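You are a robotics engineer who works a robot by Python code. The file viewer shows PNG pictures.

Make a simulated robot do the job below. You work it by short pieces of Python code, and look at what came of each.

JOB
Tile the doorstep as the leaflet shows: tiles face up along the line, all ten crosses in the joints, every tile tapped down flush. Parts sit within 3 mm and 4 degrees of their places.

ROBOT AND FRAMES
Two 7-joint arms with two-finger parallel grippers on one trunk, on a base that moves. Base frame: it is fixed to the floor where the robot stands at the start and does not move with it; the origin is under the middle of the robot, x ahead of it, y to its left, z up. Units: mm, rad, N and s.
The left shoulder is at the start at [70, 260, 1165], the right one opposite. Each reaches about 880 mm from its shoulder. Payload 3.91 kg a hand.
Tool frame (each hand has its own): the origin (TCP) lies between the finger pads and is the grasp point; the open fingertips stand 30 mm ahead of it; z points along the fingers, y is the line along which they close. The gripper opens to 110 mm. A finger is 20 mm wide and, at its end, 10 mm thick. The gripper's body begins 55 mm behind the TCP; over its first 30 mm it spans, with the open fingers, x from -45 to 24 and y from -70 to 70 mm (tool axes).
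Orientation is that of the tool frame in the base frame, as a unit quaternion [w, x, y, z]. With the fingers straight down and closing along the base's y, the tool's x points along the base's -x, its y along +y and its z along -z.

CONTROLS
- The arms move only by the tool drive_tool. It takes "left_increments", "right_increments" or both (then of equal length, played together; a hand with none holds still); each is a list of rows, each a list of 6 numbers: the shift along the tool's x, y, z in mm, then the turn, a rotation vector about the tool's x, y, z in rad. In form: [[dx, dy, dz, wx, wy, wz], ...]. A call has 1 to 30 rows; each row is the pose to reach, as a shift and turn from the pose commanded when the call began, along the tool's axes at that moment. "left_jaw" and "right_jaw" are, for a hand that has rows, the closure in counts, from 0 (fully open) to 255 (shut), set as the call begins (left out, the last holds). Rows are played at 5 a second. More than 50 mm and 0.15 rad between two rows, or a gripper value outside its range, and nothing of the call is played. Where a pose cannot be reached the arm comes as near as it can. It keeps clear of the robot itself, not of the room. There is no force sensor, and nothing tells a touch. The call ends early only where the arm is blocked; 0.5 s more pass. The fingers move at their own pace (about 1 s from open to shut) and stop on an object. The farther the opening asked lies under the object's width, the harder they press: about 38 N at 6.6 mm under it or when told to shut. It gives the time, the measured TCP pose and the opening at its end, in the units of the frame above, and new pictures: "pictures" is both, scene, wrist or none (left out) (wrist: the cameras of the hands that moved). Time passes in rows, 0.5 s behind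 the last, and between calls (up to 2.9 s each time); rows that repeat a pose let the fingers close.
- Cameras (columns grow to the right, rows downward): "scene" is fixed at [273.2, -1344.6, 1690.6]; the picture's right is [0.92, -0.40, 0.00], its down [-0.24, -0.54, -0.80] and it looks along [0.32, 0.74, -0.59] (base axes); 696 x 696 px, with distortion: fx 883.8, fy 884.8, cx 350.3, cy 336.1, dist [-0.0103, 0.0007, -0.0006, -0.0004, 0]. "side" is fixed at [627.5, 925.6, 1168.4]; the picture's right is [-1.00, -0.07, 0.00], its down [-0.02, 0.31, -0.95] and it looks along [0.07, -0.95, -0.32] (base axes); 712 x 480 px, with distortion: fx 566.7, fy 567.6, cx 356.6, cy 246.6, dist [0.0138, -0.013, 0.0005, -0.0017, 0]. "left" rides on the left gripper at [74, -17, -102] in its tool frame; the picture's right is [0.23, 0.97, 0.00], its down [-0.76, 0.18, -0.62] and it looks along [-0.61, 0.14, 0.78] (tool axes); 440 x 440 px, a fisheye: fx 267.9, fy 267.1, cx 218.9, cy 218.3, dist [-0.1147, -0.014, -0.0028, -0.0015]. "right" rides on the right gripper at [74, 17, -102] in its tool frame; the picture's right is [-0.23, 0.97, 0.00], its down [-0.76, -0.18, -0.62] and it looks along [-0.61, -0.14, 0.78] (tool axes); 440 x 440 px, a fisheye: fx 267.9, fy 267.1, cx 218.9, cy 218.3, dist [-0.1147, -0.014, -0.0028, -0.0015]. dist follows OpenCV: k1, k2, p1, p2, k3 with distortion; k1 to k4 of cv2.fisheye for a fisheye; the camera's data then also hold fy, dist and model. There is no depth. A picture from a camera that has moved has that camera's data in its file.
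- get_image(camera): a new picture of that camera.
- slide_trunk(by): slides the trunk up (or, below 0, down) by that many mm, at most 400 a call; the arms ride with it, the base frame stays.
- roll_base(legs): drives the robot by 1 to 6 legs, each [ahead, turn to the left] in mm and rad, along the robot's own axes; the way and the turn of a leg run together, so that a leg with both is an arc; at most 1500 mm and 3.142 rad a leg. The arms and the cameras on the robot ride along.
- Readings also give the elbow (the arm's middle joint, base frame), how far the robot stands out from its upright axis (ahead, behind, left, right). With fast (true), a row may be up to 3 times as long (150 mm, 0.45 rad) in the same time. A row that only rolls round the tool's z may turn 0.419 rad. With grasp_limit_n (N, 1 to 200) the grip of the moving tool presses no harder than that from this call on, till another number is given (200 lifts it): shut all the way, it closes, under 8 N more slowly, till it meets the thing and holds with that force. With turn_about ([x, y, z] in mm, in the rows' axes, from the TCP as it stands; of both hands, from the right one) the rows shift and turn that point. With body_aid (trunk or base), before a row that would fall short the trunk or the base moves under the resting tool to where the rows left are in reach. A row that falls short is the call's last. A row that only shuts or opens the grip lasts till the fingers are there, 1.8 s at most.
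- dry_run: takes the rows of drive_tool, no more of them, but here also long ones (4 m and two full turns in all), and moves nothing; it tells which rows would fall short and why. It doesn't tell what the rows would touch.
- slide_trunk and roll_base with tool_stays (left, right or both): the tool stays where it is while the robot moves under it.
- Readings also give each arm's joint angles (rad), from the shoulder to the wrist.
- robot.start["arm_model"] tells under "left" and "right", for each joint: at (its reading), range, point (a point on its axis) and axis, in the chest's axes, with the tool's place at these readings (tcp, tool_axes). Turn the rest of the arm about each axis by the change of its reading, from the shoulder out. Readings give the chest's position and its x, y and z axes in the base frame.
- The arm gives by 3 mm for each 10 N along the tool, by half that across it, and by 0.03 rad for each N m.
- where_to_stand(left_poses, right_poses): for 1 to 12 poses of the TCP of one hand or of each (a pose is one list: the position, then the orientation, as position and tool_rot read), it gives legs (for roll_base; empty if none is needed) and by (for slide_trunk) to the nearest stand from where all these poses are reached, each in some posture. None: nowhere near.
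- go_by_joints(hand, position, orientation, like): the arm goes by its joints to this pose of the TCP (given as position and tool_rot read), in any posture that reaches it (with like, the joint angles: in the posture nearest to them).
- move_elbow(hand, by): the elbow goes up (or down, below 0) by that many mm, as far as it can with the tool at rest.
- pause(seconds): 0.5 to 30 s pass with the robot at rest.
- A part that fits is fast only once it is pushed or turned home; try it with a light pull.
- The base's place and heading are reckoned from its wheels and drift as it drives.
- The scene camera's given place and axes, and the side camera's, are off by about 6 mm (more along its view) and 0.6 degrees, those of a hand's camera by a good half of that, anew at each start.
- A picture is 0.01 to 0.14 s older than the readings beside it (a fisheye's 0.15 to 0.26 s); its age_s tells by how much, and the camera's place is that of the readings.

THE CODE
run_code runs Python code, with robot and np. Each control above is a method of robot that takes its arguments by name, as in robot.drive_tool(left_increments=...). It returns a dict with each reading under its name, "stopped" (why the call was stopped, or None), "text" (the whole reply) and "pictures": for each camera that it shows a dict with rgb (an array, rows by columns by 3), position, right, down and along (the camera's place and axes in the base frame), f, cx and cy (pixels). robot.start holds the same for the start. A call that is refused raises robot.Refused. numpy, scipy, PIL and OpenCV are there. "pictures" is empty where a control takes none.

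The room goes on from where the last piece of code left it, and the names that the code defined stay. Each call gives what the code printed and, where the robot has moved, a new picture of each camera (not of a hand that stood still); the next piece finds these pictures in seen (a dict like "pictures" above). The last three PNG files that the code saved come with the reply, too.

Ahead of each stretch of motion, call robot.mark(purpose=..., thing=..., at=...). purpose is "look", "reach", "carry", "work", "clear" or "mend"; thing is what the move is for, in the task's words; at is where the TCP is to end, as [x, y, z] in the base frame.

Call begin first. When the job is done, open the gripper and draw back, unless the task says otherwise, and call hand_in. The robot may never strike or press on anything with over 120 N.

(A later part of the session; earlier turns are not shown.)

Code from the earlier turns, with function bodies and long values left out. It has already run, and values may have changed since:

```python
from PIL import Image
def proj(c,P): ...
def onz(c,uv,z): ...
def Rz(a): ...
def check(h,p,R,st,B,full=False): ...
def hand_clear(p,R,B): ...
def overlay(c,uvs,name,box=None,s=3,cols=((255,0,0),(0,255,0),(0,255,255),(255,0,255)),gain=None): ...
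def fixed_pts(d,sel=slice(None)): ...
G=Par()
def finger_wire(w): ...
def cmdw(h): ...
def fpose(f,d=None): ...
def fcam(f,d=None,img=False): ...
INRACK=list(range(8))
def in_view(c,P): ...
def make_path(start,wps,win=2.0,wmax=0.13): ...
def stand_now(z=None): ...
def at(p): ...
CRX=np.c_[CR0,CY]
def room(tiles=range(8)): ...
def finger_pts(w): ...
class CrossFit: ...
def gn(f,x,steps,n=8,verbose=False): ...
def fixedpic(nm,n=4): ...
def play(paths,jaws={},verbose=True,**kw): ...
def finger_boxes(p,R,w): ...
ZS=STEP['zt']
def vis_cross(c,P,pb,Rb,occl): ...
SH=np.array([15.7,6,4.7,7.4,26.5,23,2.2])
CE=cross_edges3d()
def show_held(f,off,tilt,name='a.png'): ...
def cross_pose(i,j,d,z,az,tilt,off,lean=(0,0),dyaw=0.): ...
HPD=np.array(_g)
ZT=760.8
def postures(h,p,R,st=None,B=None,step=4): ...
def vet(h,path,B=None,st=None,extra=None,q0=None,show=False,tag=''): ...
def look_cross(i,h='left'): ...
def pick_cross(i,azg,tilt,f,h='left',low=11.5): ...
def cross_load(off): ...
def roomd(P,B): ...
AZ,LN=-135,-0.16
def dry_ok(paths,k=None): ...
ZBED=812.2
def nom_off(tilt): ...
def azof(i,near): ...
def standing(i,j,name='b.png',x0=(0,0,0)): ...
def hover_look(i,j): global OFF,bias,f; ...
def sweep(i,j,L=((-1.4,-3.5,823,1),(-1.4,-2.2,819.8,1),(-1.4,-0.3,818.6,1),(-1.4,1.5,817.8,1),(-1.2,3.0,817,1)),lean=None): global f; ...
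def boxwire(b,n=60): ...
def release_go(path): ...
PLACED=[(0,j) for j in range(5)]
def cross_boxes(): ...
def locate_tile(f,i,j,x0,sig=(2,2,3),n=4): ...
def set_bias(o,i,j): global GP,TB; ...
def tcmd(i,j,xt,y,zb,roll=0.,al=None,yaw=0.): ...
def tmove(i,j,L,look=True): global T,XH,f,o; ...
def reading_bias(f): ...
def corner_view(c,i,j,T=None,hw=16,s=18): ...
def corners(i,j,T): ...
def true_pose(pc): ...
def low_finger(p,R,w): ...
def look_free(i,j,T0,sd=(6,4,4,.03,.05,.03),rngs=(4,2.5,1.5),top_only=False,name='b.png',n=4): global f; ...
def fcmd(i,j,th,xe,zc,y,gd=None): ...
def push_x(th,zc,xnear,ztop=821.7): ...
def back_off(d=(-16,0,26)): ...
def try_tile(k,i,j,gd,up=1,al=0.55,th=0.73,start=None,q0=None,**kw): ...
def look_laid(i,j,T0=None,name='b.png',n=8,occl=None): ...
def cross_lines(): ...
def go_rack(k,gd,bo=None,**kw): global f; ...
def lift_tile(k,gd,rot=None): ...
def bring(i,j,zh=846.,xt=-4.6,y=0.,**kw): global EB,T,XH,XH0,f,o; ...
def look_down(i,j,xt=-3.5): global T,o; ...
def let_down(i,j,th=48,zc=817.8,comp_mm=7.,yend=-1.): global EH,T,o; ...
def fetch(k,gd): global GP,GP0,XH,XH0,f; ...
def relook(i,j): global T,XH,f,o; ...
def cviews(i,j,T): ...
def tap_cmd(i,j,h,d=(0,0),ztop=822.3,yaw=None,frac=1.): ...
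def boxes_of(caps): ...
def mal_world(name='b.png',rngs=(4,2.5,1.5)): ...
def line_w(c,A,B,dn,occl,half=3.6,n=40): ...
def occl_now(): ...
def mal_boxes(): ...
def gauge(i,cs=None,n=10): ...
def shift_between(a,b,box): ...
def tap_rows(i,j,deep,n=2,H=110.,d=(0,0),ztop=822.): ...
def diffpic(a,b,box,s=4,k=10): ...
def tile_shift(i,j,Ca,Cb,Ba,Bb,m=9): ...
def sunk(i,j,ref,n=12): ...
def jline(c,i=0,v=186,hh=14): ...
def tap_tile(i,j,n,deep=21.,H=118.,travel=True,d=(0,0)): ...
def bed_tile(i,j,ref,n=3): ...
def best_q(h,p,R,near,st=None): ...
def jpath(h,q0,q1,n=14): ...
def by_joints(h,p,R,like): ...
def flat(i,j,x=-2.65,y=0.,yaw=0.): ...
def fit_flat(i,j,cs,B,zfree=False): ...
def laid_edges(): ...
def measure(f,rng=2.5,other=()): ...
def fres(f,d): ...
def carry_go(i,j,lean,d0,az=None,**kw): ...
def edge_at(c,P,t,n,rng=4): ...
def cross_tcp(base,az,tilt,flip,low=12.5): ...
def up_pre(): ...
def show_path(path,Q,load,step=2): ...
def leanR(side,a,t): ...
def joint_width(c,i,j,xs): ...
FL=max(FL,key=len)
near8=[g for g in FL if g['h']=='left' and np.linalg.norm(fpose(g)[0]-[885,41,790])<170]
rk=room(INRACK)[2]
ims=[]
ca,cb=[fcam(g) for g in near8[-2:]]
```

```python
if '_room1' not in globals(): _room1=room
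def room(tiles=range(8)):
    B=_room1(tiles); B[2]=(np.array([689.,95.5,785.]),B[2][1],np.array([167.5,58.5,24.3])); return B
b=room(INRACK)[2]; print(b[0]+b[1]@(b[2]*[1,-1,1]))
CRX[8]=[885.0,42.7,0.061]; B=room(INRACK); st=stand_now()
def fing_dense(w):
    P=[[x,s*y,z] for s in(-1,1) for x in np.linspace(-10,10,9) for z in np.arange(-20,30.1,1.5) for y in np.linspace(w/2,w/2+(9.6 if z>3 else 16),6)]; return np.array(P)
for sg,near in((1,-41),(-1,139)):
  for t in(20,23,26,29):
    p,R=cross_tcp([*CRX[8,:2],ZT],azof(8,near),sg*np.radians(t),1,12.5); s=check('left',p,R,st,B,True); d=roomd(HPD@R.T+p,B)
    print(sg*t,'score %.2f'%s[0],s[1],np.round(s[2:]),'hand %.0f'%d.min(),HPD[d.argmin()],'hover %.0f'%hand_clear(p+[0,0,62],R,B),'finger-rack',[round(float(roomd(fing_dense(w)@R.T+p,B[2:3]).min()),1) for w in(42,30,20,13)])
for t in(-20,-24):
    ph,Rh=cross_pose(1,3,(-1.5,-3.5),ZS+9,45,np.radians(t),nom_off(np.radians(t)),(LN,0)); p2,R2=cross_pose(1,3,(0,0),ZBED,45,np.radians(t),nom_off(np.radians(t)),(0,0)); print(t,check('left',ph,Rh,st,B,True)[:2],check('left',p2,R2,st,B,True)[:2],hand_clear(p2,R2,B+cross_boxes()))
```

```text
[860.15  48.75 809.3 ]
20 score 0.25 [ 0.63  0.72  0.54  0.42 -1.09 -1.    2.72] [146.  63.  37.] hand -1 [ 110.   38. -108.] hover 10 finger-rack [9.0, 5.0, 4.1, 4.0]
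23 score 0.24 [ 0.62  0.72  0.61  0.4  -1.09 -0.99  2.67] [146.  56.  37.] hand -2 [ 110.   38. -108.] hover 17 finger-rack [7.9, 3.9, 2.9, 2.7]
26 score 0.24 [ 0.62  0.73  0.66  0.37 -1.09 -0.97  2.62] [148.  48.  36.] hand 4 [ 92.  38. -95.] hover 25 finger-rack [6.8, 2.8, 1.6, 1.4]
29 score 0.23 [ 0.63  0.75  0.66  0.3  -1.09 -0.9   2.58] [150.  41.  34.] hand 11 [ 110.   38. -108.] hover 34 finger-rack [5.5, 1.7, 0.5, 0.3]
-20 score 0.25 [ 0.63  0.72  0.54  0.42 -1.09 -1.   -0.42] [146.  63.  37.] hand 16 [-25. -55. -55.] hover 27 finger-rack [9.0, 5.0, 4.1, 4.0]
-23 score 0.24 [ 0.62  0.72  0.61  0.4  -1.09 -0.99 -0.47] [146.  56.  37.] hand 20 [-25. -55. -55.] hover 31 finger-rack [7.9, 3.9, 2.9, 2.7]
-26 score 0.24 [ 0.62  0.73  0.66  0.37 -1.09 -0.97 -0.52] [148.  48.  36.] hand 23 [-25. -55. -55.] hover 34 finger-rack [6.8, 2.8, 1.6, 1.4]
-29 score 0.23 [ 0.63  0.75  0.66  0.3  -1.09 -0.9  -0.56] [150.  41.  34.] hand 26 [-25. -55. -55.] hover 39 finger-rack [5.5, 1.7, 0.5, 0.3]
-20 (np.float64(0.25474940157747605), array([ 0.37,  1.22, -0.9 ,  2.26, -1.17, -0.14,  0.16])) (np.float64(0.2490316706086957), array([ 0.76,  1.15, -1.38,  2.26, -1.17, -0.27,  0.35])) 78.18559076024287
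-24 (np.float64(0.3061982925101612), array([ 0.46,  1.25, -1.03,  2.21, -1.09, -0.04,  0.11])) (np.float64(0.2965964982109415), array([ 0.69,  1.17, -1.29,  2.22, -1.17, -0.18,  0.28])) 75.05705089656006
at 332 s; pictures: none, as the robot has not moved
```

```python
TLn=np.radians(-22); pg,Rg=cross_tcp([*CRX[8,:2],ZT],azof(8,139),TLn,1,12.5); postures('left',pg,Rg,step=4)
for j in(3,4):
  for az in(45,135,-45):
    p2,R2=cross_pose(1,j,(0,0),ZBED,az,TLn,nom_off(TLn),(0,0)); print('node',j,'az',az,'hand clear %.0f'%hand_clear(p2,R2,B+cross_boxes())); postures('left',p2,R2,step=7)
for t,near in((20,83),(-20,-97)):
    p,R=cross_tcp([*CRX[3,:2],ZT],azof(3,near),np.radians(t),1,11.5); print('cross 3',t,hand_clear(p,R,B)); postures('left',p,R,step=7)
```

```text
[ 0.62  0.72  0.59  0.41 -1.09 -1.   -0.46] elbow [ 606.  -39. 1086.] mg 0.37 chest 146 room 58
[ 0.59  0.52  1.03  0.69 -0.8  -1.41 -0.89] elbow [ 607.  -91. 1039.] mg 0.60 chest 123 room 27
[ 0.6   0.43  1.09  0.81 -0.51 -1.51 -1.19] elbow [ 615. -119. 1027.] mg 0.50 chest 112 room 28
[ 0.62  0.39  1.08  0.87 -0.22 -1.54 -1.46] elbow [ 623. -135. 1024.] mg 0.47 chest 107 room 39
[ 0.64  0.37  1.05  0.88  0.07 -1.55 -1.71] elbow [ 631. -143. 1027.] mg 0.46 chest 104 room 54
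[ 0.68  0.37  1.02  0.85  0.36 -1.53 -1.97] elbow [ 641. -144. 1036.] mg 0.48 chest 105 room 61
[ 0.74  0.39  1.02  0.76  0.66 -1.47 -2.25] elbow [ 655. -140. 1053.] mg 0.54 chest 110 room 49
[ 0.87  0.44  1.13  0.59  0.95 -1.29 -2.59] elbow [ 675. -123. 1088.] mg 0.41 chest 120 room 45
[ 0.88  0.95 -1.09  0.52 -1.02  0.26  0.44] elbow [ 625.  -12. 1147.] mg 0.44 chest 160 room 80
[ 1.    1.03 -1.58  0.73 -0.73  0.44  0.81] elbow [ 618.    5. 1171.] mg 0.70 chest 167 room 80
[ 1.15  1.04 -2.01  0.83 -0.44  0.53  1.1 ] elbow [ 623.   10. 1193.] mg 0.55 chest 169 room 80
[ 1.28  1.01 -2.38  0.88 -0.15  0.57  1.36] elbow [ 634.    5. 1208.] mg 0.18 chest 168 room 80
node 3 az 45 hand clear 77
[ 0.34  1.06 -0.77  2.24 -1.46 -0.24  0.3 ] elbow [ 522.   30. 1107.] mg 0.01 chest 171 room 115
[ 1.1   1.16 -1.84  2.24 -0.95 -0.21  0.32] elbow [ 590.   36. 1202.] mg 0.27 chest 178 room 161
[ 1.51 -0.    2.46  2.24  1.02 -0.22  0.43] elbow [ 769. -306. 1244.] mg 0.11 chest 85 room 161
node 3 az 135 hand clear 77
[-0.31 -0.35  0.52  2.46  0.66 -1.95 -1.82] elbow [ 295. -381.  941.] mg 0.05 chest -25 room 98
[-0.46  0.06  0.05  2.48  1.17 -1.88 -1.7 ] elbow [ 258. -236.  940.] mg 0.03 chest 38 room 112
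[-0.42  0.85 -0.05  2.49 -1.31 -0.84  1.47] elbow [ 357.   14. 1051.] mg 0.03 chest 149 room 142
[-0.31  1.13 -0.47  2.47 -0.8  -0.89  1.36] elbow [ 410.   61. 1119.] mg 0.05 chest 149 room 143
[ 0.28  1.31 -1.35  2.46 -0.29 -0.91  1.23] elbow [ 480.   74. 1173.] mg 0.06 chest 149 room 148
[ 1.11  1.22 -2.47  2.46  0.22 -0.91  1.09] elbow [ 558.   54. 1205.] mg 0.06 chest 149 room 149
node 3 az -45 hand clear 77
[ 1.23  0.66 -1.99  2.25 -1.46 -0.27 -0.51] elbow [ 713. -107. 1174.] mg 0.01 chest 135 room 161
[ 1.54  0.43 -2.53  2.26 -0.95 -0.25 -0.5 ] elbow [ 759. -178. 1256.] mg 0.03 chest 120 room 161
node 4 az 45 hand clear -3
[-0.33  1.22 -0.02  1.97 -1.46 -0.08 -0.27] elbow [ 425.   78. 1160.] mg 0.01 chest 187 room 70
[ 0.97  1.5  -1.73  2.01 -0.95  0.04 -0.18] elbow [ 486.   90. 1255.] mg 0.50 chest 196 room 70
[1.53 0.41 2.36 2.01 0.95 0.04 0.22] elbow [ 749. -147. 1257.] mg 0.21 chest 128 room 70
[ 1.25  0.22  2.03  1.97  1.46 -0.08  0.3 ] elbow [ 745. -210. 1163.] mg 0.01 chest 105 room 70
node 4 az 135 hand clear 23
[-0.73  0.65  0.74  2.2  -1.46 -0.41  0.87] elbow [ 253.  -10. 1062.] mg 0.01 chest 138 room 80
[-1.02  0.93  0.56  2.21 -0.95 -0.37  0.9 ] elbow [ 268.   56. 1159.] mg 0.13 chest 168 room 80
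[ 1.55  0.9   2.56  2.21  1.09 -0.38  1.08] elbow [ 652.    0. 1262.] mg 0.00 chest 168 room 80
[ 2.37  2.45 -2.43  2.2  -1.39 -0.4   0.87] elbow [ 251.    0. 1075.] mg 0.08 chest 143 room 80
[ 1.24  1.73 -2.37  2.22 -0.15 -0.34  0.97] elbow [ 397.  103. 1284.] mg 0.19 chest 197 room 80
[-0.97  1.8  -0.58  2.22  0.36 -0.34  1.02] elbow [ 513.   84. 1311.] mg 0.18 chest 194 room 80
node 4 az -45 hand clear 69
[ 1.11  1.16 -1.84  2.19 -1.46 -0.38 -1.08] elbow [ 590.   37. 1205.] mg 0.01 chest 178 room 144
[ 1.53  0.02  2.48  2.21  0.44 -0.31 -0.91] elbow [ 771. -296. 1251.] mg 0.08 chest 88 room 144
[ 1.26 -0.21  2.06  2.2   0.95 -0.34 -0.86] elbow [ 738. -371. 1163.] mg 0.19 chest 58 room 144
[ 0.91 -0.29  1.58  2.19  1.46 -0.38 -0.82] elbow [ 675. -392. 1065.] mg 0.01 chest 28 room 144
cross 3 20 72.11361595612637
[-0.17  0.96  0.72  0.73 -0.88 -0.82 -1.55] elbow [ 422.   43. 1089.] mg 0.59 chest 171 room 55
[ 0.02  0.7   1.14  0.91 -0.36 -1.21 -2.4 ] elbow [ 445.  -16. 1020.] mg 0.60 chest 146 room 24
[ 0.16  0.63  1.2   0.94  0.15 -1.25 -2.98] elbow [ 482.  -39. 1009.] mg 0.02 chest 138 room 8
[ 0.59  0.71  1.57  0.73  0.88 -0.82  2.2 ] elbow [ 575.  -27. 1071.] mg 0.59 chest 149 room 51
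[ 0.68  1.41 -1.81  0.9  -0.44  0.14 -0.18] elbow [ 492.   83. 1217.] mg 0.75 chest 193 room 55
[ 0.88  0.85  2.12  0.73  0.88 -0.3   1.6 ] elbow [ 599.    1. 1133.] mg 0.45 chest 163 room 55
cross 3 -20 4.2201282679751415
[-0.17  0.96  0.72  0.73 -0.88 -0.82  1.6 ] elbow [ 422.   43. 1089.] mg 0.59 chest 171 room 55
[ 0.02  0.7   1.14  0.91 -0.36 -1.21  0.74] elbow [ 445.  -16. 1020.] mg 0.79 chest 146 room 24
[ 0.16  0.63  1.2   0.94  0.15 -1.25  0.16] elbow [ 482.  -39. 1009.] mg 0.76 chest 138 room 8
[ 0.38  0.65  1.32  0.83  0.66 -1.1  -0.49] elbow [ 538.  -40. 1032.] mg 0.80 chest 140 room 21
[ 0.06  1.37 -0.84  0.83 -0.66  0.01  2.66] elbow [ 466.   83. 1195.] mg 0.35 chest 192 room 55
[ 0.88  0.85  2.12  0.73  0.88 -0.3  -1.55] elbow [ 599.    1. 1133.] mg 0.45 chest 163 room 55
at 332 s; pictures: none, as the robot has not moved
```

```python
pre=up_pre()
W=pre+[(np.array([650,-330,930.]),leanR(-55,-115,26),46,.14),(np.array([705,-230,938.]),leanR(20,-80,22),46,.14),(np.array([760,-90,935.]),leanR(88,-55,22),46,.14),(np.array([812,50,918.]),leanR(132,-41,22),40,.14),(pg+[-7,7,66],Rg,36),(pg+[0,0,36],Rg,20)]
path=make_path(cmdw('left'),W); Q,o_=vet('left',path,extra=finger_pts(42)); show_path(path,Q,finger_pts(42)); print(o_[:,3].round(),o_[:,4].round()); dry_ok({'left':path})
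```

```text
left 40 rows: joint margin 0.23@6, chest 117@2, arm-room 91@39, hand-room 27@39, load-room 7@0, miss 0.0 mm 0.000 rad end q [ 1.24  1.11 -1.98  0.95 -0.56  0.47  1.05] max dq 0.15
[[   1.27    0.72   -2.05    2.18   -0.74   -0.16   -2.49  590.95 -396.45  858.1    63.5     6.52   10.26]
 [   1.35    0.75   -2.03    2.27   -0.78   -0.14   -2.36  593.05 -394.09  895.76  100.77   43.62   28.67]
 [   1.39    0.81   -2.02    2.29   -0.79   -0.12   -2.13  604.57 -381.12  907.63  111.29   52.58   44.73]
 [   1.41    0.86   -2.02    2.29   -0.79   -0.11   -1.89  617.23 -366.87  913.87  117.65   56.05   56.98]
 [   1.44    0.91   -2.02    2.29   -0.8    -0.09   -1.65  629.9  -352.62  920.1   122.38   60.18   69.18]
 [   1.46    0.95   -2.01    2.28   -0.82   -0.08   -1.39  642.56 -338.37  926.34  128.17   65.14   82.43]
 [   1.49    1.01   -2.01    2.27   -0.83   -0.07   -1.16  654.93 -321.01  930.7   132.96   68.99   95.93]
 [   1.49    1.09   -2.01    2.26   -0.81   -0.08   -0.97  666.88 -299.3   932.46  131.01   70.64   78.36]
 [   1.5     1.16   -2.01    2.25   -0.81   -0.09   -0.76  678.84 -277.57  934.19  118.47   72.75   63.61]
 [   1.51    1.21   -2.      2.23   -0.81   -0.1    -0.55  690.79 -255.83  935.93  114.     75.29   59.89]
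 [   1.53    1.26   -2.      2.21   -0.83   -0.12   -0.32  702.8  -233.53  937.55  116.98   76.94   62.39]
 [   1.53    1.32   -1.99    2.16   -0.82   -0.09   -0.14  715.64 -202.91  937.42  108.84   76.62   73.02]
 [   1.53    1.39   -1.99    2.09   -0.81   -0.05    0.03  728.75 -169.53  936.7   105.22   76.02   85.09]
 [   1.54    1.43   -1.98    2.02   -0.81   -0.02    0.21  741.87 -136.15  935.99   90.32   75.94   67.29]
 [   1.54    1.45   -1.97    1.94   -0.81    0.01    0.41  755.02 -102.65  935.24   74.38   76.3    58.97]
 [   1.53    1.47   -1.97    1.8    -0.8     0.08    0.57  771.79  -58.26  931.15   65.33   57.89   61.4 ]
 [   1.51    1.46   -1.97    1.62   -0.78    0.17    0.72  790.89   -6.84  924.9    56.66   35.82   85.95]
 [   1.48    1.41   -1.97    1.41   -0.75    0.27    0.89  812.82   40.87  915.79   53.64   52.41  124.8 ]
 [   1.36    1.23   -1.99    1.12   -0.65    0.4     1.    859.6    52.9   879.79   46.3    29.9   151.55]
 [   1.26    1.12   -1.98    0.96   -0.57    0.47    1.05  878.73   48.38  845.75   29.94   14.72  158.35]]
[ 64.  81. 101. 109. 111. 114. 118. 120. 122. 125. 128. 131. 133. 134. 131. 124. 118. 115. 114. 115. 117. 115. 109. 105. 105. 103.  90.  81.  74.  70.  65.
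  59.  57.  56.  54.  50.  46.  34.  30.  27.] [ 7. 24. 44. 51. 53. 54. 56. 58. 60. 63. 65. 68. 69. 70. 71. 72. 73. 74. 75. 76. 77. 77. 77. 76. 76. 76. 76. 76. 76. 68. 58. 47. 36. 42. 52. 38. 30. 22. 15.
 14.]
dry: every row is in reach
at 332 s; pictures: scene, side
```

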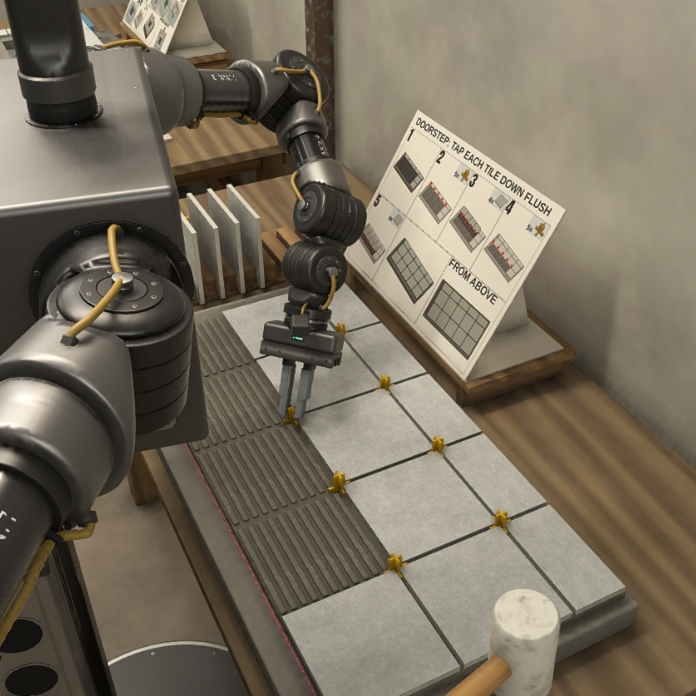

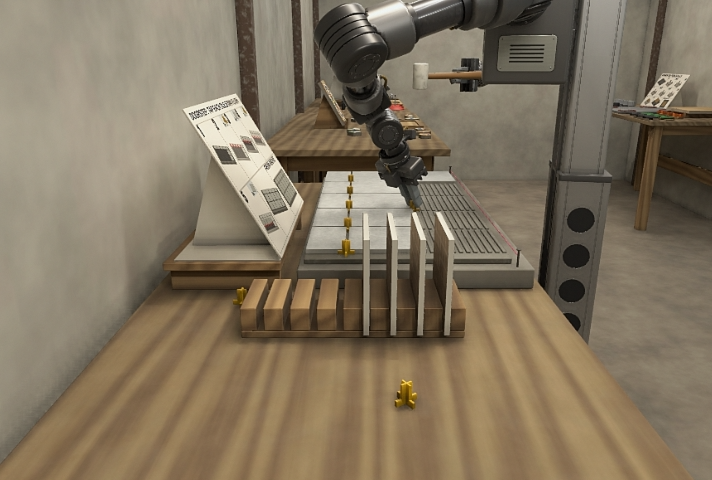

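```python
for z in(760.8,775,790,803): print(z,onz(ca,[379,223],z),onz(cb,[400,229],z))
ims=[]
for g in(near8[1],near8[-2],near8[-1]):
    c=fcam(g,img=True); u,v=proj(c,[880,5,780])[0].round(); c2=dict(c); c2['rgb']=255*(np.asarray(c['rgb'],float)/255)**0.55
    ims.append(overlay(c2,[proj(c,boxwire(room(INRACK)[2],200)),proj(c,boxwire(room(INRACK)[8],400)),proj(c,np.array([[x,12,ZT] for x in range(840,1000,3)]))],None,(u-60,v-80,u+60,v+80),5,gain=1))
Image.fromarray(np.hstack(ims)).save('a.png')
sd=fixedpic('side',6); overlay(sd,[proj(sd,boxwire(room(INRACK)[8],300)),proj(sd,np.array([[x,12,ZT] for x in range(840,1000,5)]))],'b.png',(155,235,305,335),8,gain=1);
```

```text
760.8 [[834.02 -24.12 760.8 ]] [[833.66 -25.89 760.8 ]]
775 [[839.38 -11.96 775.  ]] [[840.07 -11.1  775.  ]]
790 [[845.03   0.88 790.  ]] [[846.84   4.54 790.  ]]
803 [[849.94  12.01 803.  ]] [[852.71  18.08 803.  ]]
at 332 s; pictures: a.png, b.png
```

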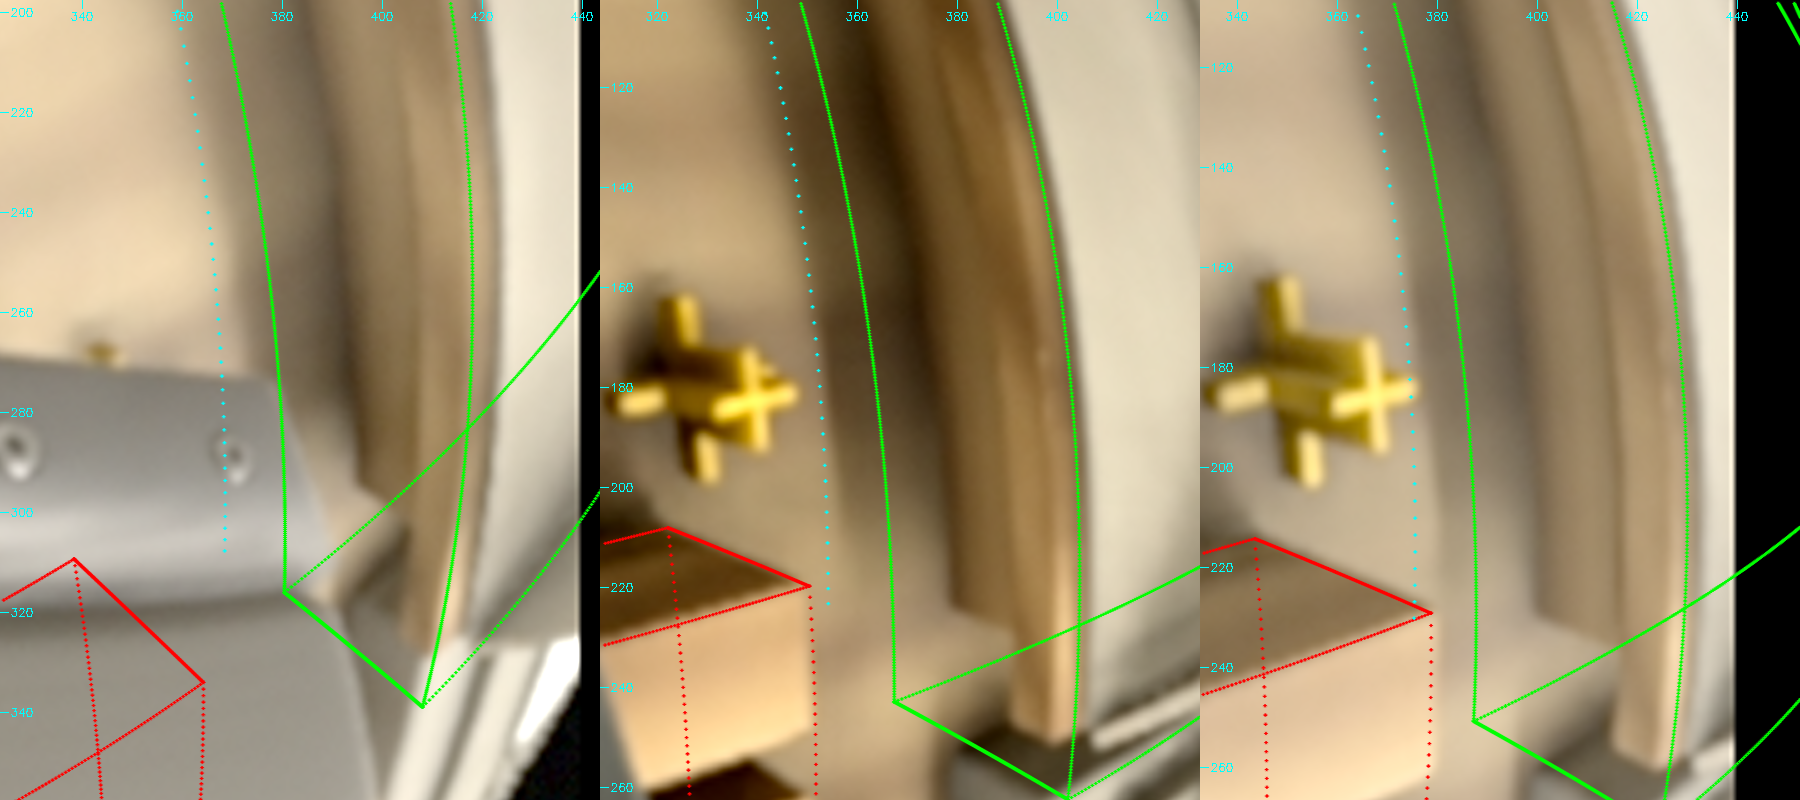

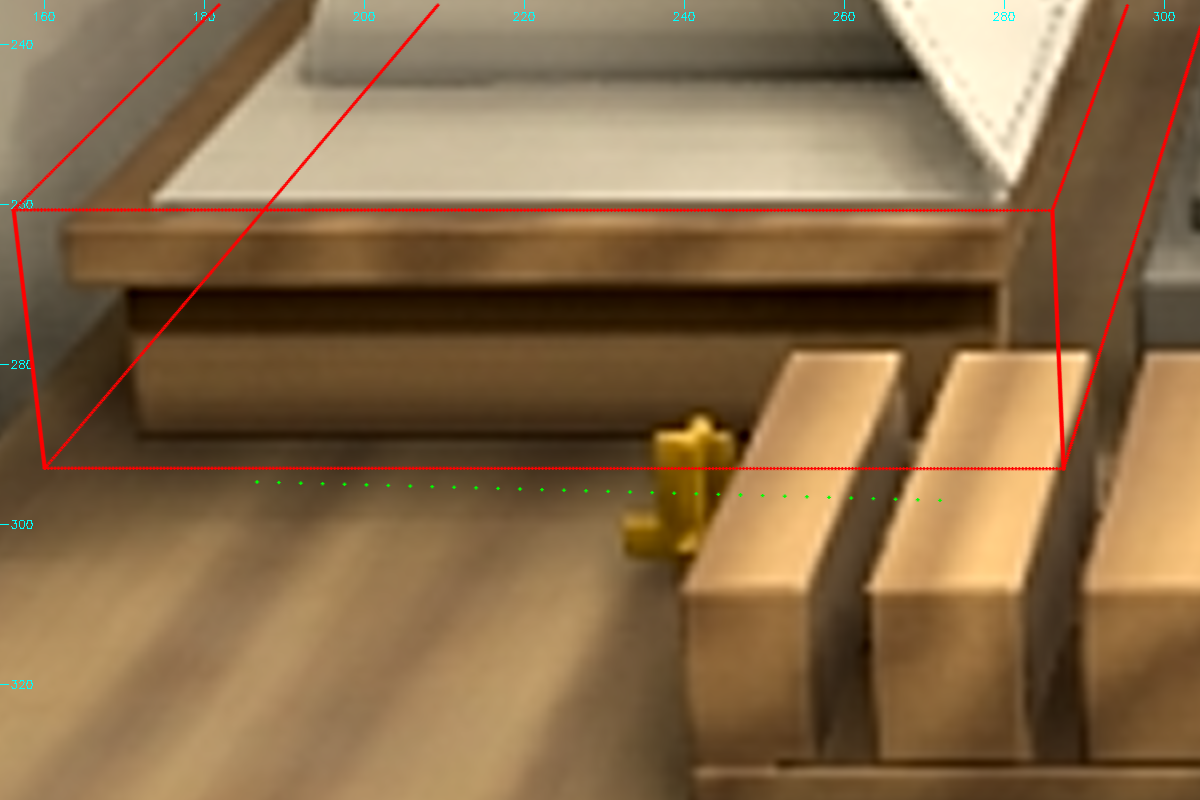

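```python
r=release_go(path); TL_=TLn; f=look_cross(8); x=standing(1,2)
c=fcam(f,img=True); p,R=fpose(f); overlay(c,[proj(c,boxwire(room(INRACK)[2],300)),proj(c,finger_wire(f['w'])@R.T+p)],'c.png',(110,40,340,240),4.5,gain=1);
```

```text
left t 332.9 err [ 0.43 -0.02  0.81] mrad [-0.85 -3.81 -1.97] w 41.4 q [1.26, 0.714, -2.053, 2.164, -0.735, -0.168, -2.503] chest z 1291.0
left t 341.7 err [0.39 1.55 0.73] mrad [-1.08  3.37  0.73] w 41.4 q [1.243, 1.108, -1.967, 0.932, -0.569, 0.483, 1.044] chest z 1289.8
cross 8 [893.87  36.01] -33.46339332379363 moved [ 8.87 -6.69] rms 7.0
cross at node (1, 2) [0.51 0.51] yaw 3.4 rms 6.8
at 342 s; pictures: scene, left, side, a.png, b.png, c.png
```

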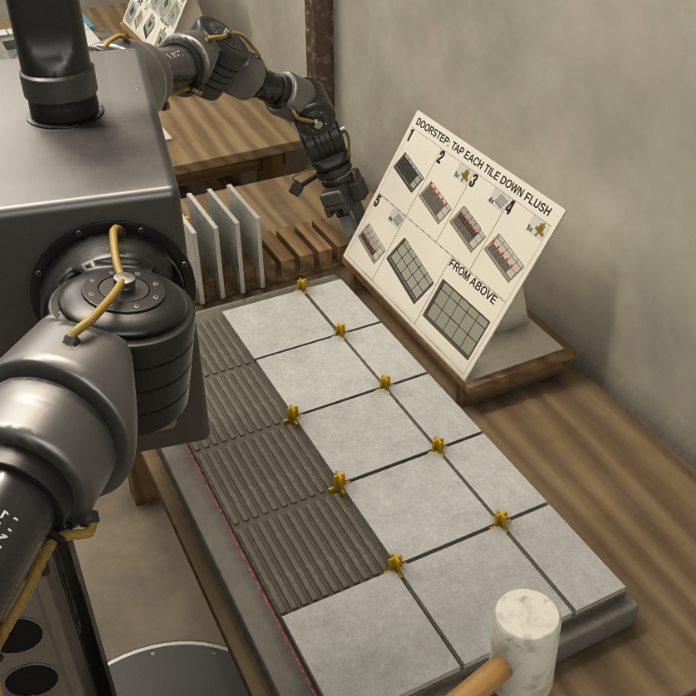

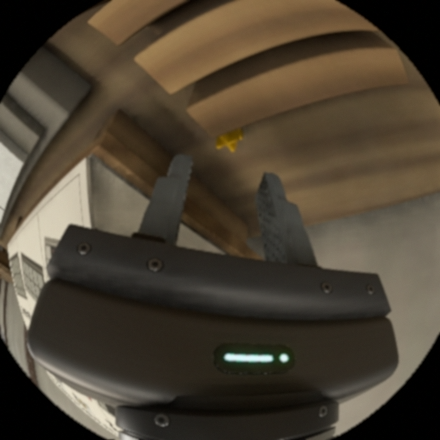

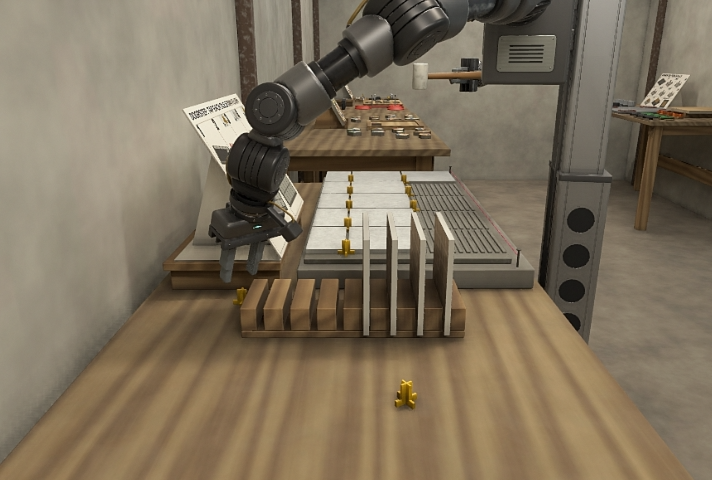

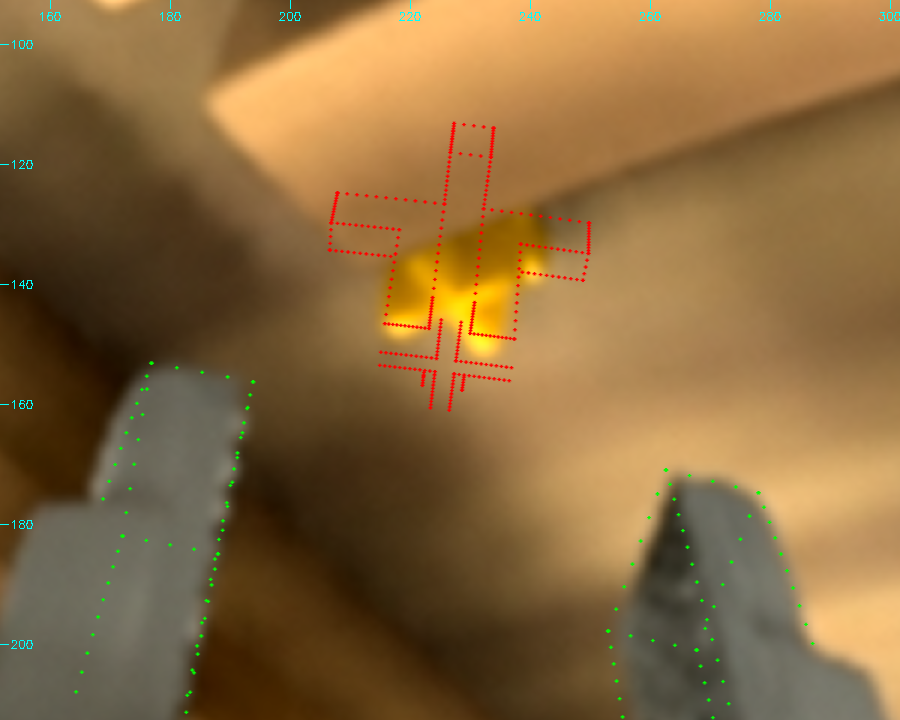

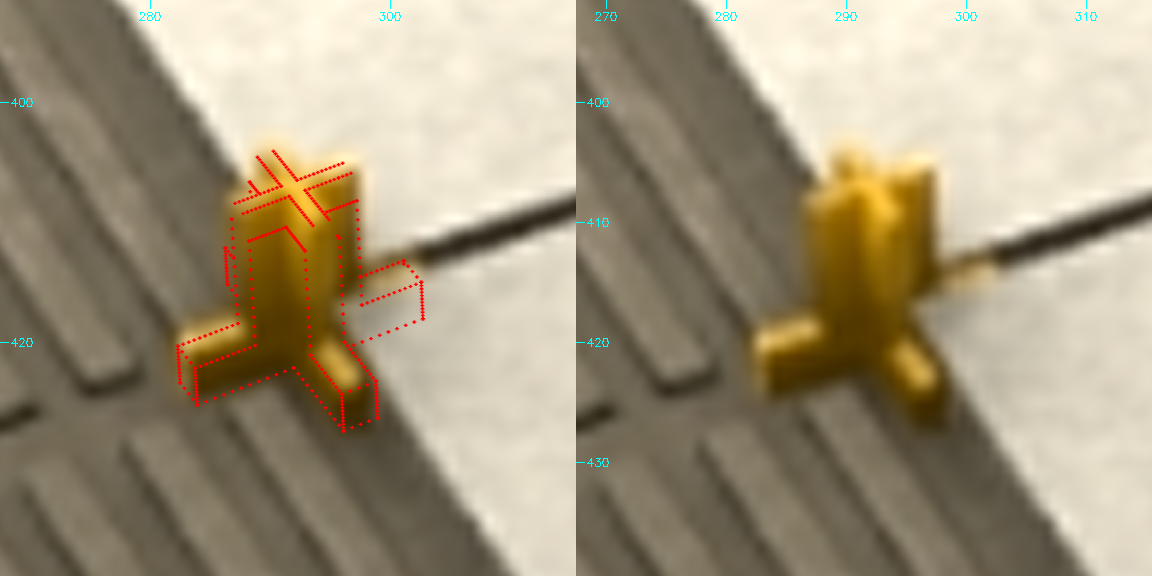

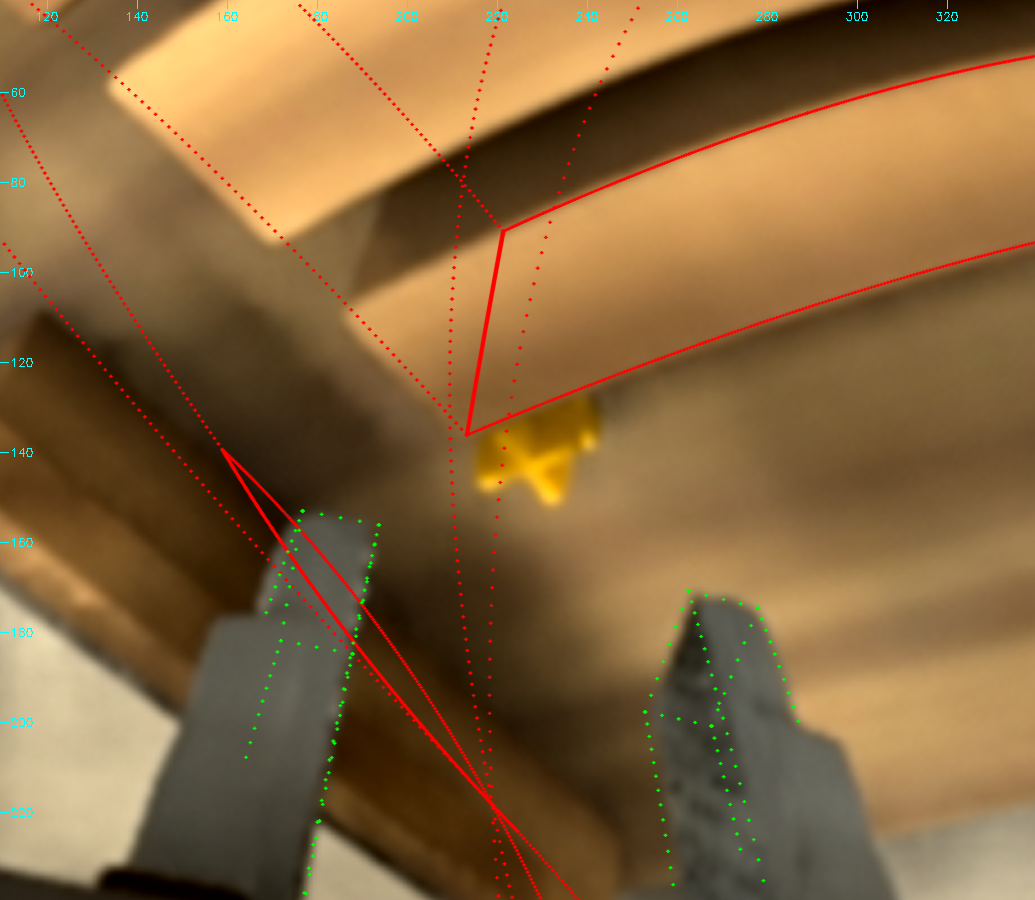

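```python
CRX[8]=[885.0,42.7,0.061]; rk=room(INRACK)[2]; rk2=(rk[0],rk[1],rk[2]+1.5)
cf=CrossFit(c,[*CRX[8,:2],ZT+15],30,finger_boxes(p,R,f['w'])+[rk2]); x,e=gn(lambda x:cf.res(np.array([x[0],x[1],ZT]),Rz(0.061),SH,1.5),CRX[8,:2],[.3,.3],12); print(x,e)
print('top centre on z',onz(c,[227.3,143.3],ZT+26.5),'rack corner',onz(c,[213,137.5],809.3))
ok=vis_cross(c,CE,np.array([*x,ZT]),Rz(.061),[rk]); overlay(c,[proj(c,CE[ok]@Rz(.061).T+[*x,ZT]),proj(c,boxwire(rk,300))],'a.png',(195,115,260,165),14,gain=1)
sd=fixedpic('side',6); ok=vis_cross(sd,CE,np.array([*x,ZT]),Rz(.061),[rk]); overlay(sd,[proj(sd,CE[ok]@Rz(.061).T+[*x,ZT]),proj(sd,finger_wire(f['w'])@R.T+p)],'b.png',(205,245,285,315),12,gain=1);
```

```text
[885.31  41.19] 4.0255446791328495
top centre on z [[885.62  41.65 787.3 ]] rack corner [[860.94  48.13 809.3 ]]
at 342 s; pictures: a.png, b.png
```

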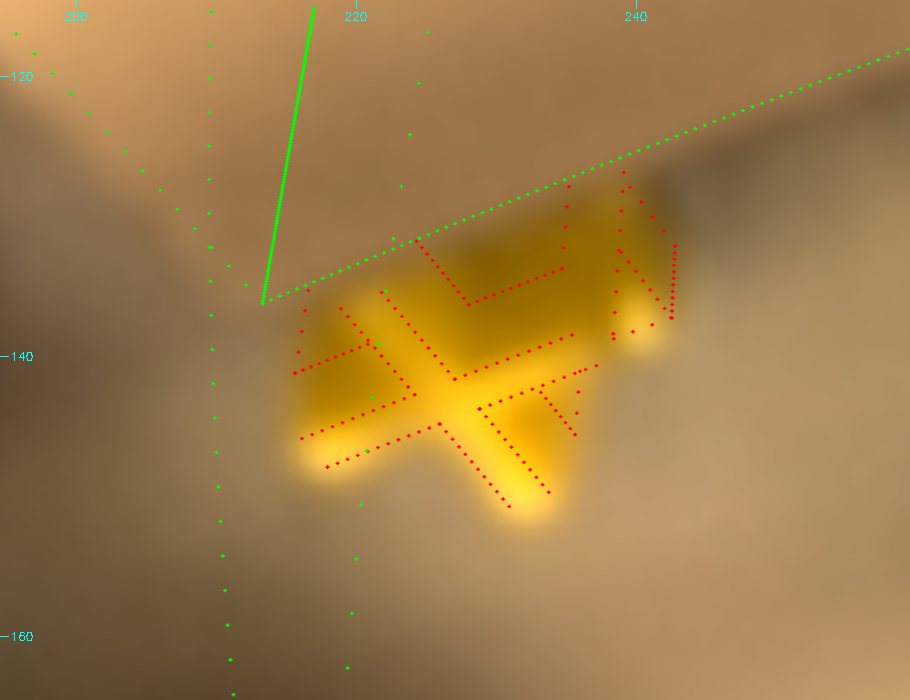

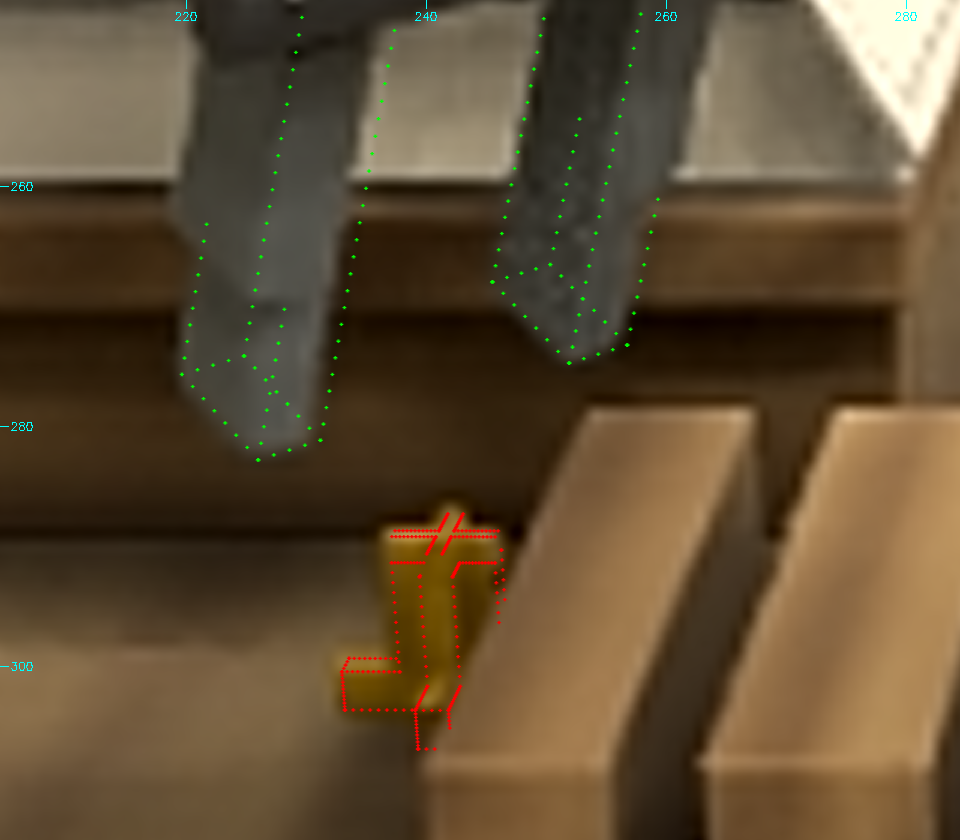

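```python
CRX[8]=[885.5,41.3,0.061]
f,OFF=pick_cross(8,azof(8,139),TL_,f,low=12.3); print(OFF,nom_off(TL_)); show_held(f,OFF,TL_)
AZ=45; p0,R0=cmdw('left'); ph,Rh=cross_pose(1,3,(-1.5,-3.5),ZS+9,AZ,TL_,OFF,(LN,0)); L=cross_load(OFF)
W=[(p0+[0,0,22],R0,18),(p0+[0,0,66],R0,32),(p0+[-16,10,96],R0,36),(np.array([790,35,928.]),leanR(125,-48,22),44),(np.array([725,-110,930.]),leanR(92,-78,21),44),(np.array([640,-215,922.]),leanR(62,-125,18),44),(ph+[4,3,42],Rh,44),(ph,Rh,18)]
path=make_path(cmdw('left'),W); Q,o_=vet('left',path,extra=L); show_path(path,Q,L,1); dry_ok({'left':path})
```

```text
left 5 rows: joint margin 0.60@0, chest 169@4, arm-room 79@4, hand-room 17@4, load-room 12@4, miss 0.0 mm 0.000 rad end q [ 1.14  1.05 -1.95  0.84 -0.48  0.51  1.06] max dq 0.03
left t 344.6 err [-0.23 -0.1  -0.67] mrad [ 1.65  4.74 -0.88] w 13.5 q [1.129, 1.044, -1.939, 0.829, -0.492, 0.515, 1.054] chest z 1289.8
off [10.12  0.84 43.26]
[10.12  0.   43.26] [ 9.78  0.   42.49]
left 22 rows: joint margin 0.19@17, chest 170@0, arm-room 80@0, hand-room 17@0, load-room -2@0, miss 0.0 mm 0.000 rad end q [ 1.27  1.25 -2.08  2.24 -0.73 -0.07  0.16] max dq 0.17
[[   1.14    1.06   -1.94    0.85   -0.5     0.5     1.05  879.73   45.51  808.96   17.18   -1.74  165.38]
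 [   1.19    1.09   -1.94    0.9    -0.54    0.48    1.05  879.73   45.51  823.07   20.07   11.85  166.65]
 [   1.26    1.13   -1.95    0.97   -0.59    0.45    1.04  879.42   45.71  847.96   27.23   13.39  171.04]
 [   1.34    1.19   -1.96    1.06   -0.67    0.42    1.02  873.29   49.04  877.23   34.95   19.54  171.65]
 [   1.42    1.28   -1.96    1.19   -0.73    0.37    0.97  852.33   49.99  900.97   57.82   37.01  164.44]
 [   1.48    1.39   -1.96    1.36   -0.78    0.32    0.88  818.95   42.52  917.17   58.37   45.07  139.96]
 [   1.52    1.46   -1.96    1.5    -0.83    0.26    0.8   790.21   24.19  926.03   58.39   54.8   112.54]
 [   1.53    1.49   -1.96    1.62   -0.85    0.22    0.74  772.56   -3.9   928.54   52.35   60.82   84.35]
 [   1.53    1.49   -1.96    1.72   -0.87    0.19    0.7   758.54  -35.18  928.97   57.49   64.75   59.21]
 [   1.54    1.48   -1.96    1.82   -0.89    0.15    0.66  744.52  -66.46  929.4    60.1    59.12   46.34]
 [   1.54    1.46   -1.97    1.91   -0.9     0.12    0.63  729.97  -96.97  929.6    60.99   59.38   41.58]
 [   1.53    1.43   -1.97    1.99   -0.93    0.08    0.6   713.12 -124.04  928.8    65.62   58.65   45.91]
 [   1.53    1.39   -1.98    2.06   -0.96    0.05    0.58  694.2  -148.04  927.1    72.37   57.05   60.74]
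 [   1.53    1.34   -1.99    2.13   -0.99    0.02    0.57  675.06 -171.69  925.3    83.17   55.35   72.67]
 [   1.52    1.28   -2.      2.2    -1.02   -0.02    0.58  655.87 -195.18  923.48   99.57   53.63   69.67]
 [   1.5     1.25   -2.01    2.26   -1.01   -0.04    0.55  635.5  -213.72  921.29  111.62   51.21   81.76]
 [   1.46    1.27   -2.02    2.3    -0.96   -0.04    0.44  613.42 -225.13  918.56  114.72   47.97  102.32]
 [   1.41    1.3    -2.03    2.32   -0.89   -0.03    0.32  592.14 -233.28  914.65  114.46   43.84  123.6 ]
 [   1.37    1.3    -2.05    2.31   -0.83   -0.03    0.23  579.89 -238.24  904.76  115.1    33.99  130.83]
 [   1.32    1.28   -2.07    2.28   -0.78   -0.05    0.19  576.74 -239.99  888.86   98.71   18.1   127.21]
 [   1.29    1.26   -2.08    2.25   -0.75   -0.07    0.17  575.56 -240.88  876.44   86.29    5.68  124.44]
 [   1.27    1.25   -2.08    2.24   -0.73   -0.07    0.16  575.15 -241.19  872.12   81.97    1.36  123.76]]
dry: every row is in reach
at 345 s; pictures: scene, left, side, a.png
```

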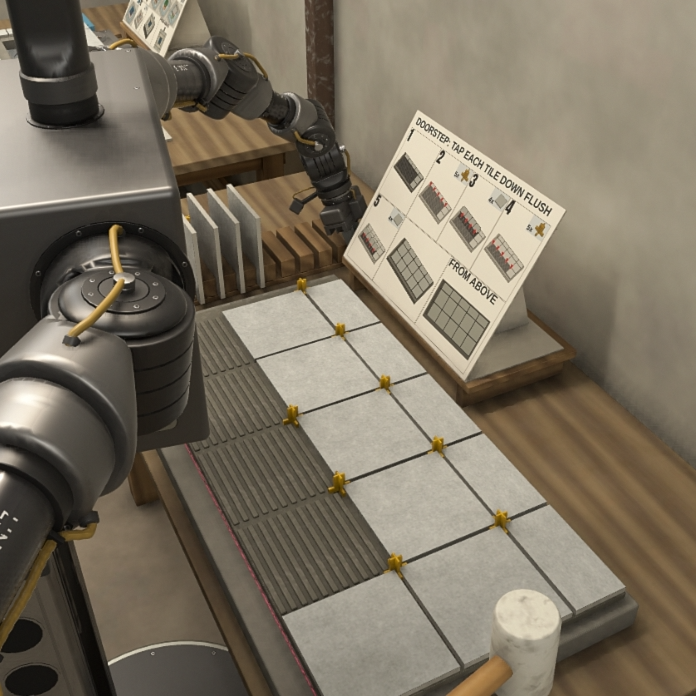

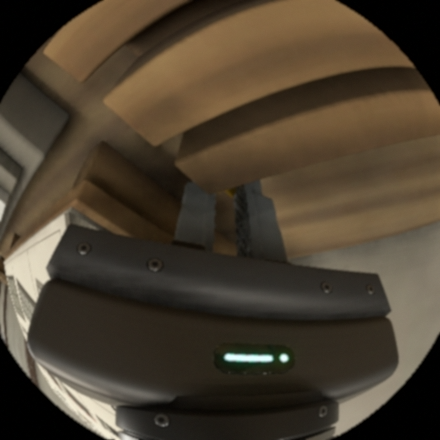

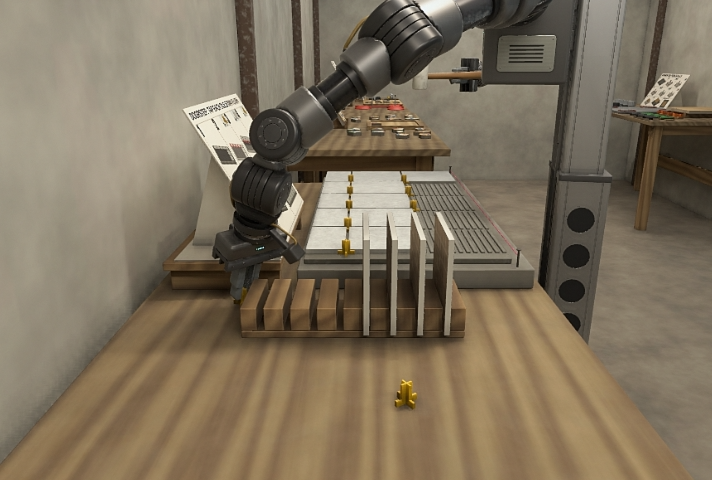

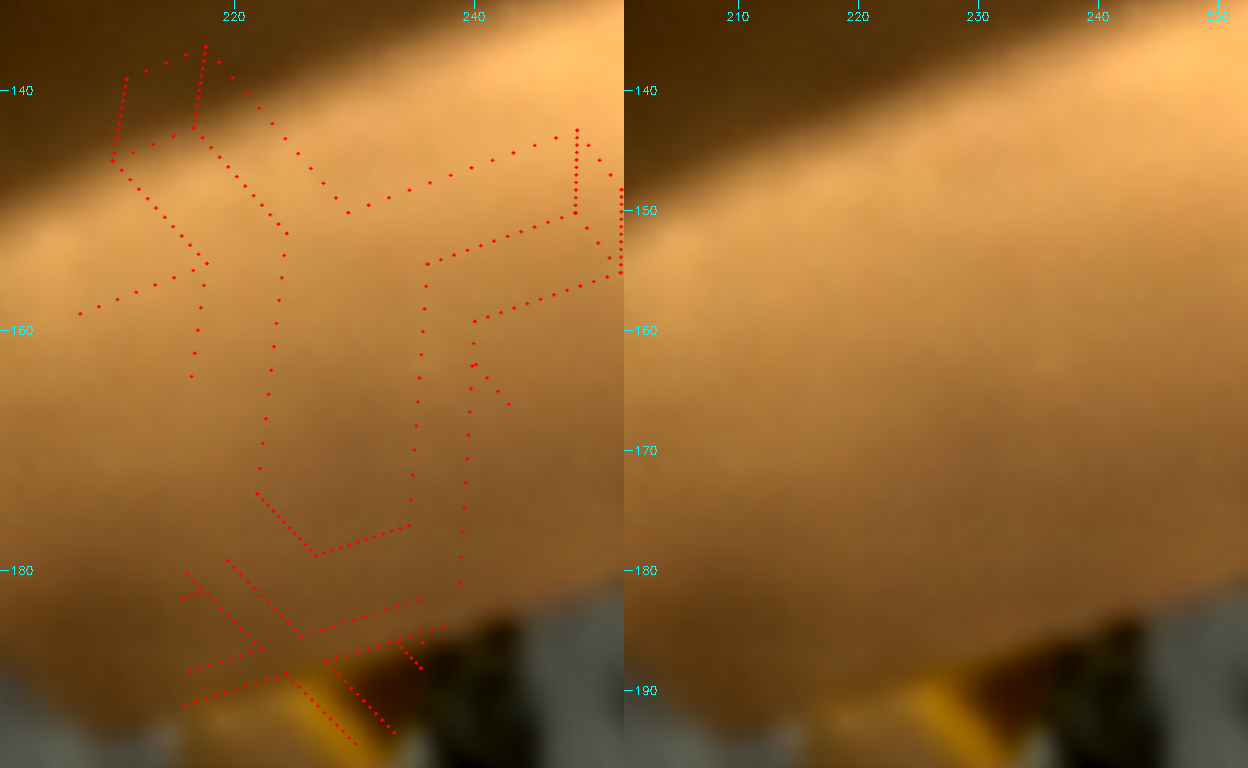

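```python
robot.mark(purpose='carry',thing='cross',at=at(path[-1][0])); r=play({'left':path})
OFF0=OFF.copy(); e,yaw=hover_look(1,3); c=fcam(f,img=True); P=laid_edges()[0]; P=np.vstack([P,fixed_pts(G.v)]); _=overlay(c,[proj(c,P[in_view(c,P)]),f['E2'][1]],'c.png',(40,0,420,280),3.5); joint_width(c,1,3,[30,40,50,60,80])
```

```text
left t 349.4 err [ 0.15  0.36 -0.84] mrad [4.88 1.24 0.31] w 13.5 q [1.297, 1.25, -2.107, 2.25, -0.728, -0.079, 0.164] chest z 1289.5
local [-1.27 -0.47  2.16] [ 2.41  2.25 -4.44] sd [0.13 0.16 0.15] rms 0.87 n 134
cross at [ -2.94  -3.75 831.69] yaw -0.24 deg lean [0.16 8.98]
shift in step axes [-1.49 -1.36  0.32] rms 7.4
cross at [ -4.42  -5.11 832.01] yaw -0.24 deg lean [0.16 8.98]
bias [-1.44 -0.24  2.14]
joint (1, 3) edges [[-2.3  -2.21 -2.29 -2.27 -2.2 ]
 [ 2.1   2.21  2.18  2.22  2.11]] camera [ 67.52 111.03 110.54]
at 349 s; pictures: scene, left, side, b.png, a.png, c.png
```

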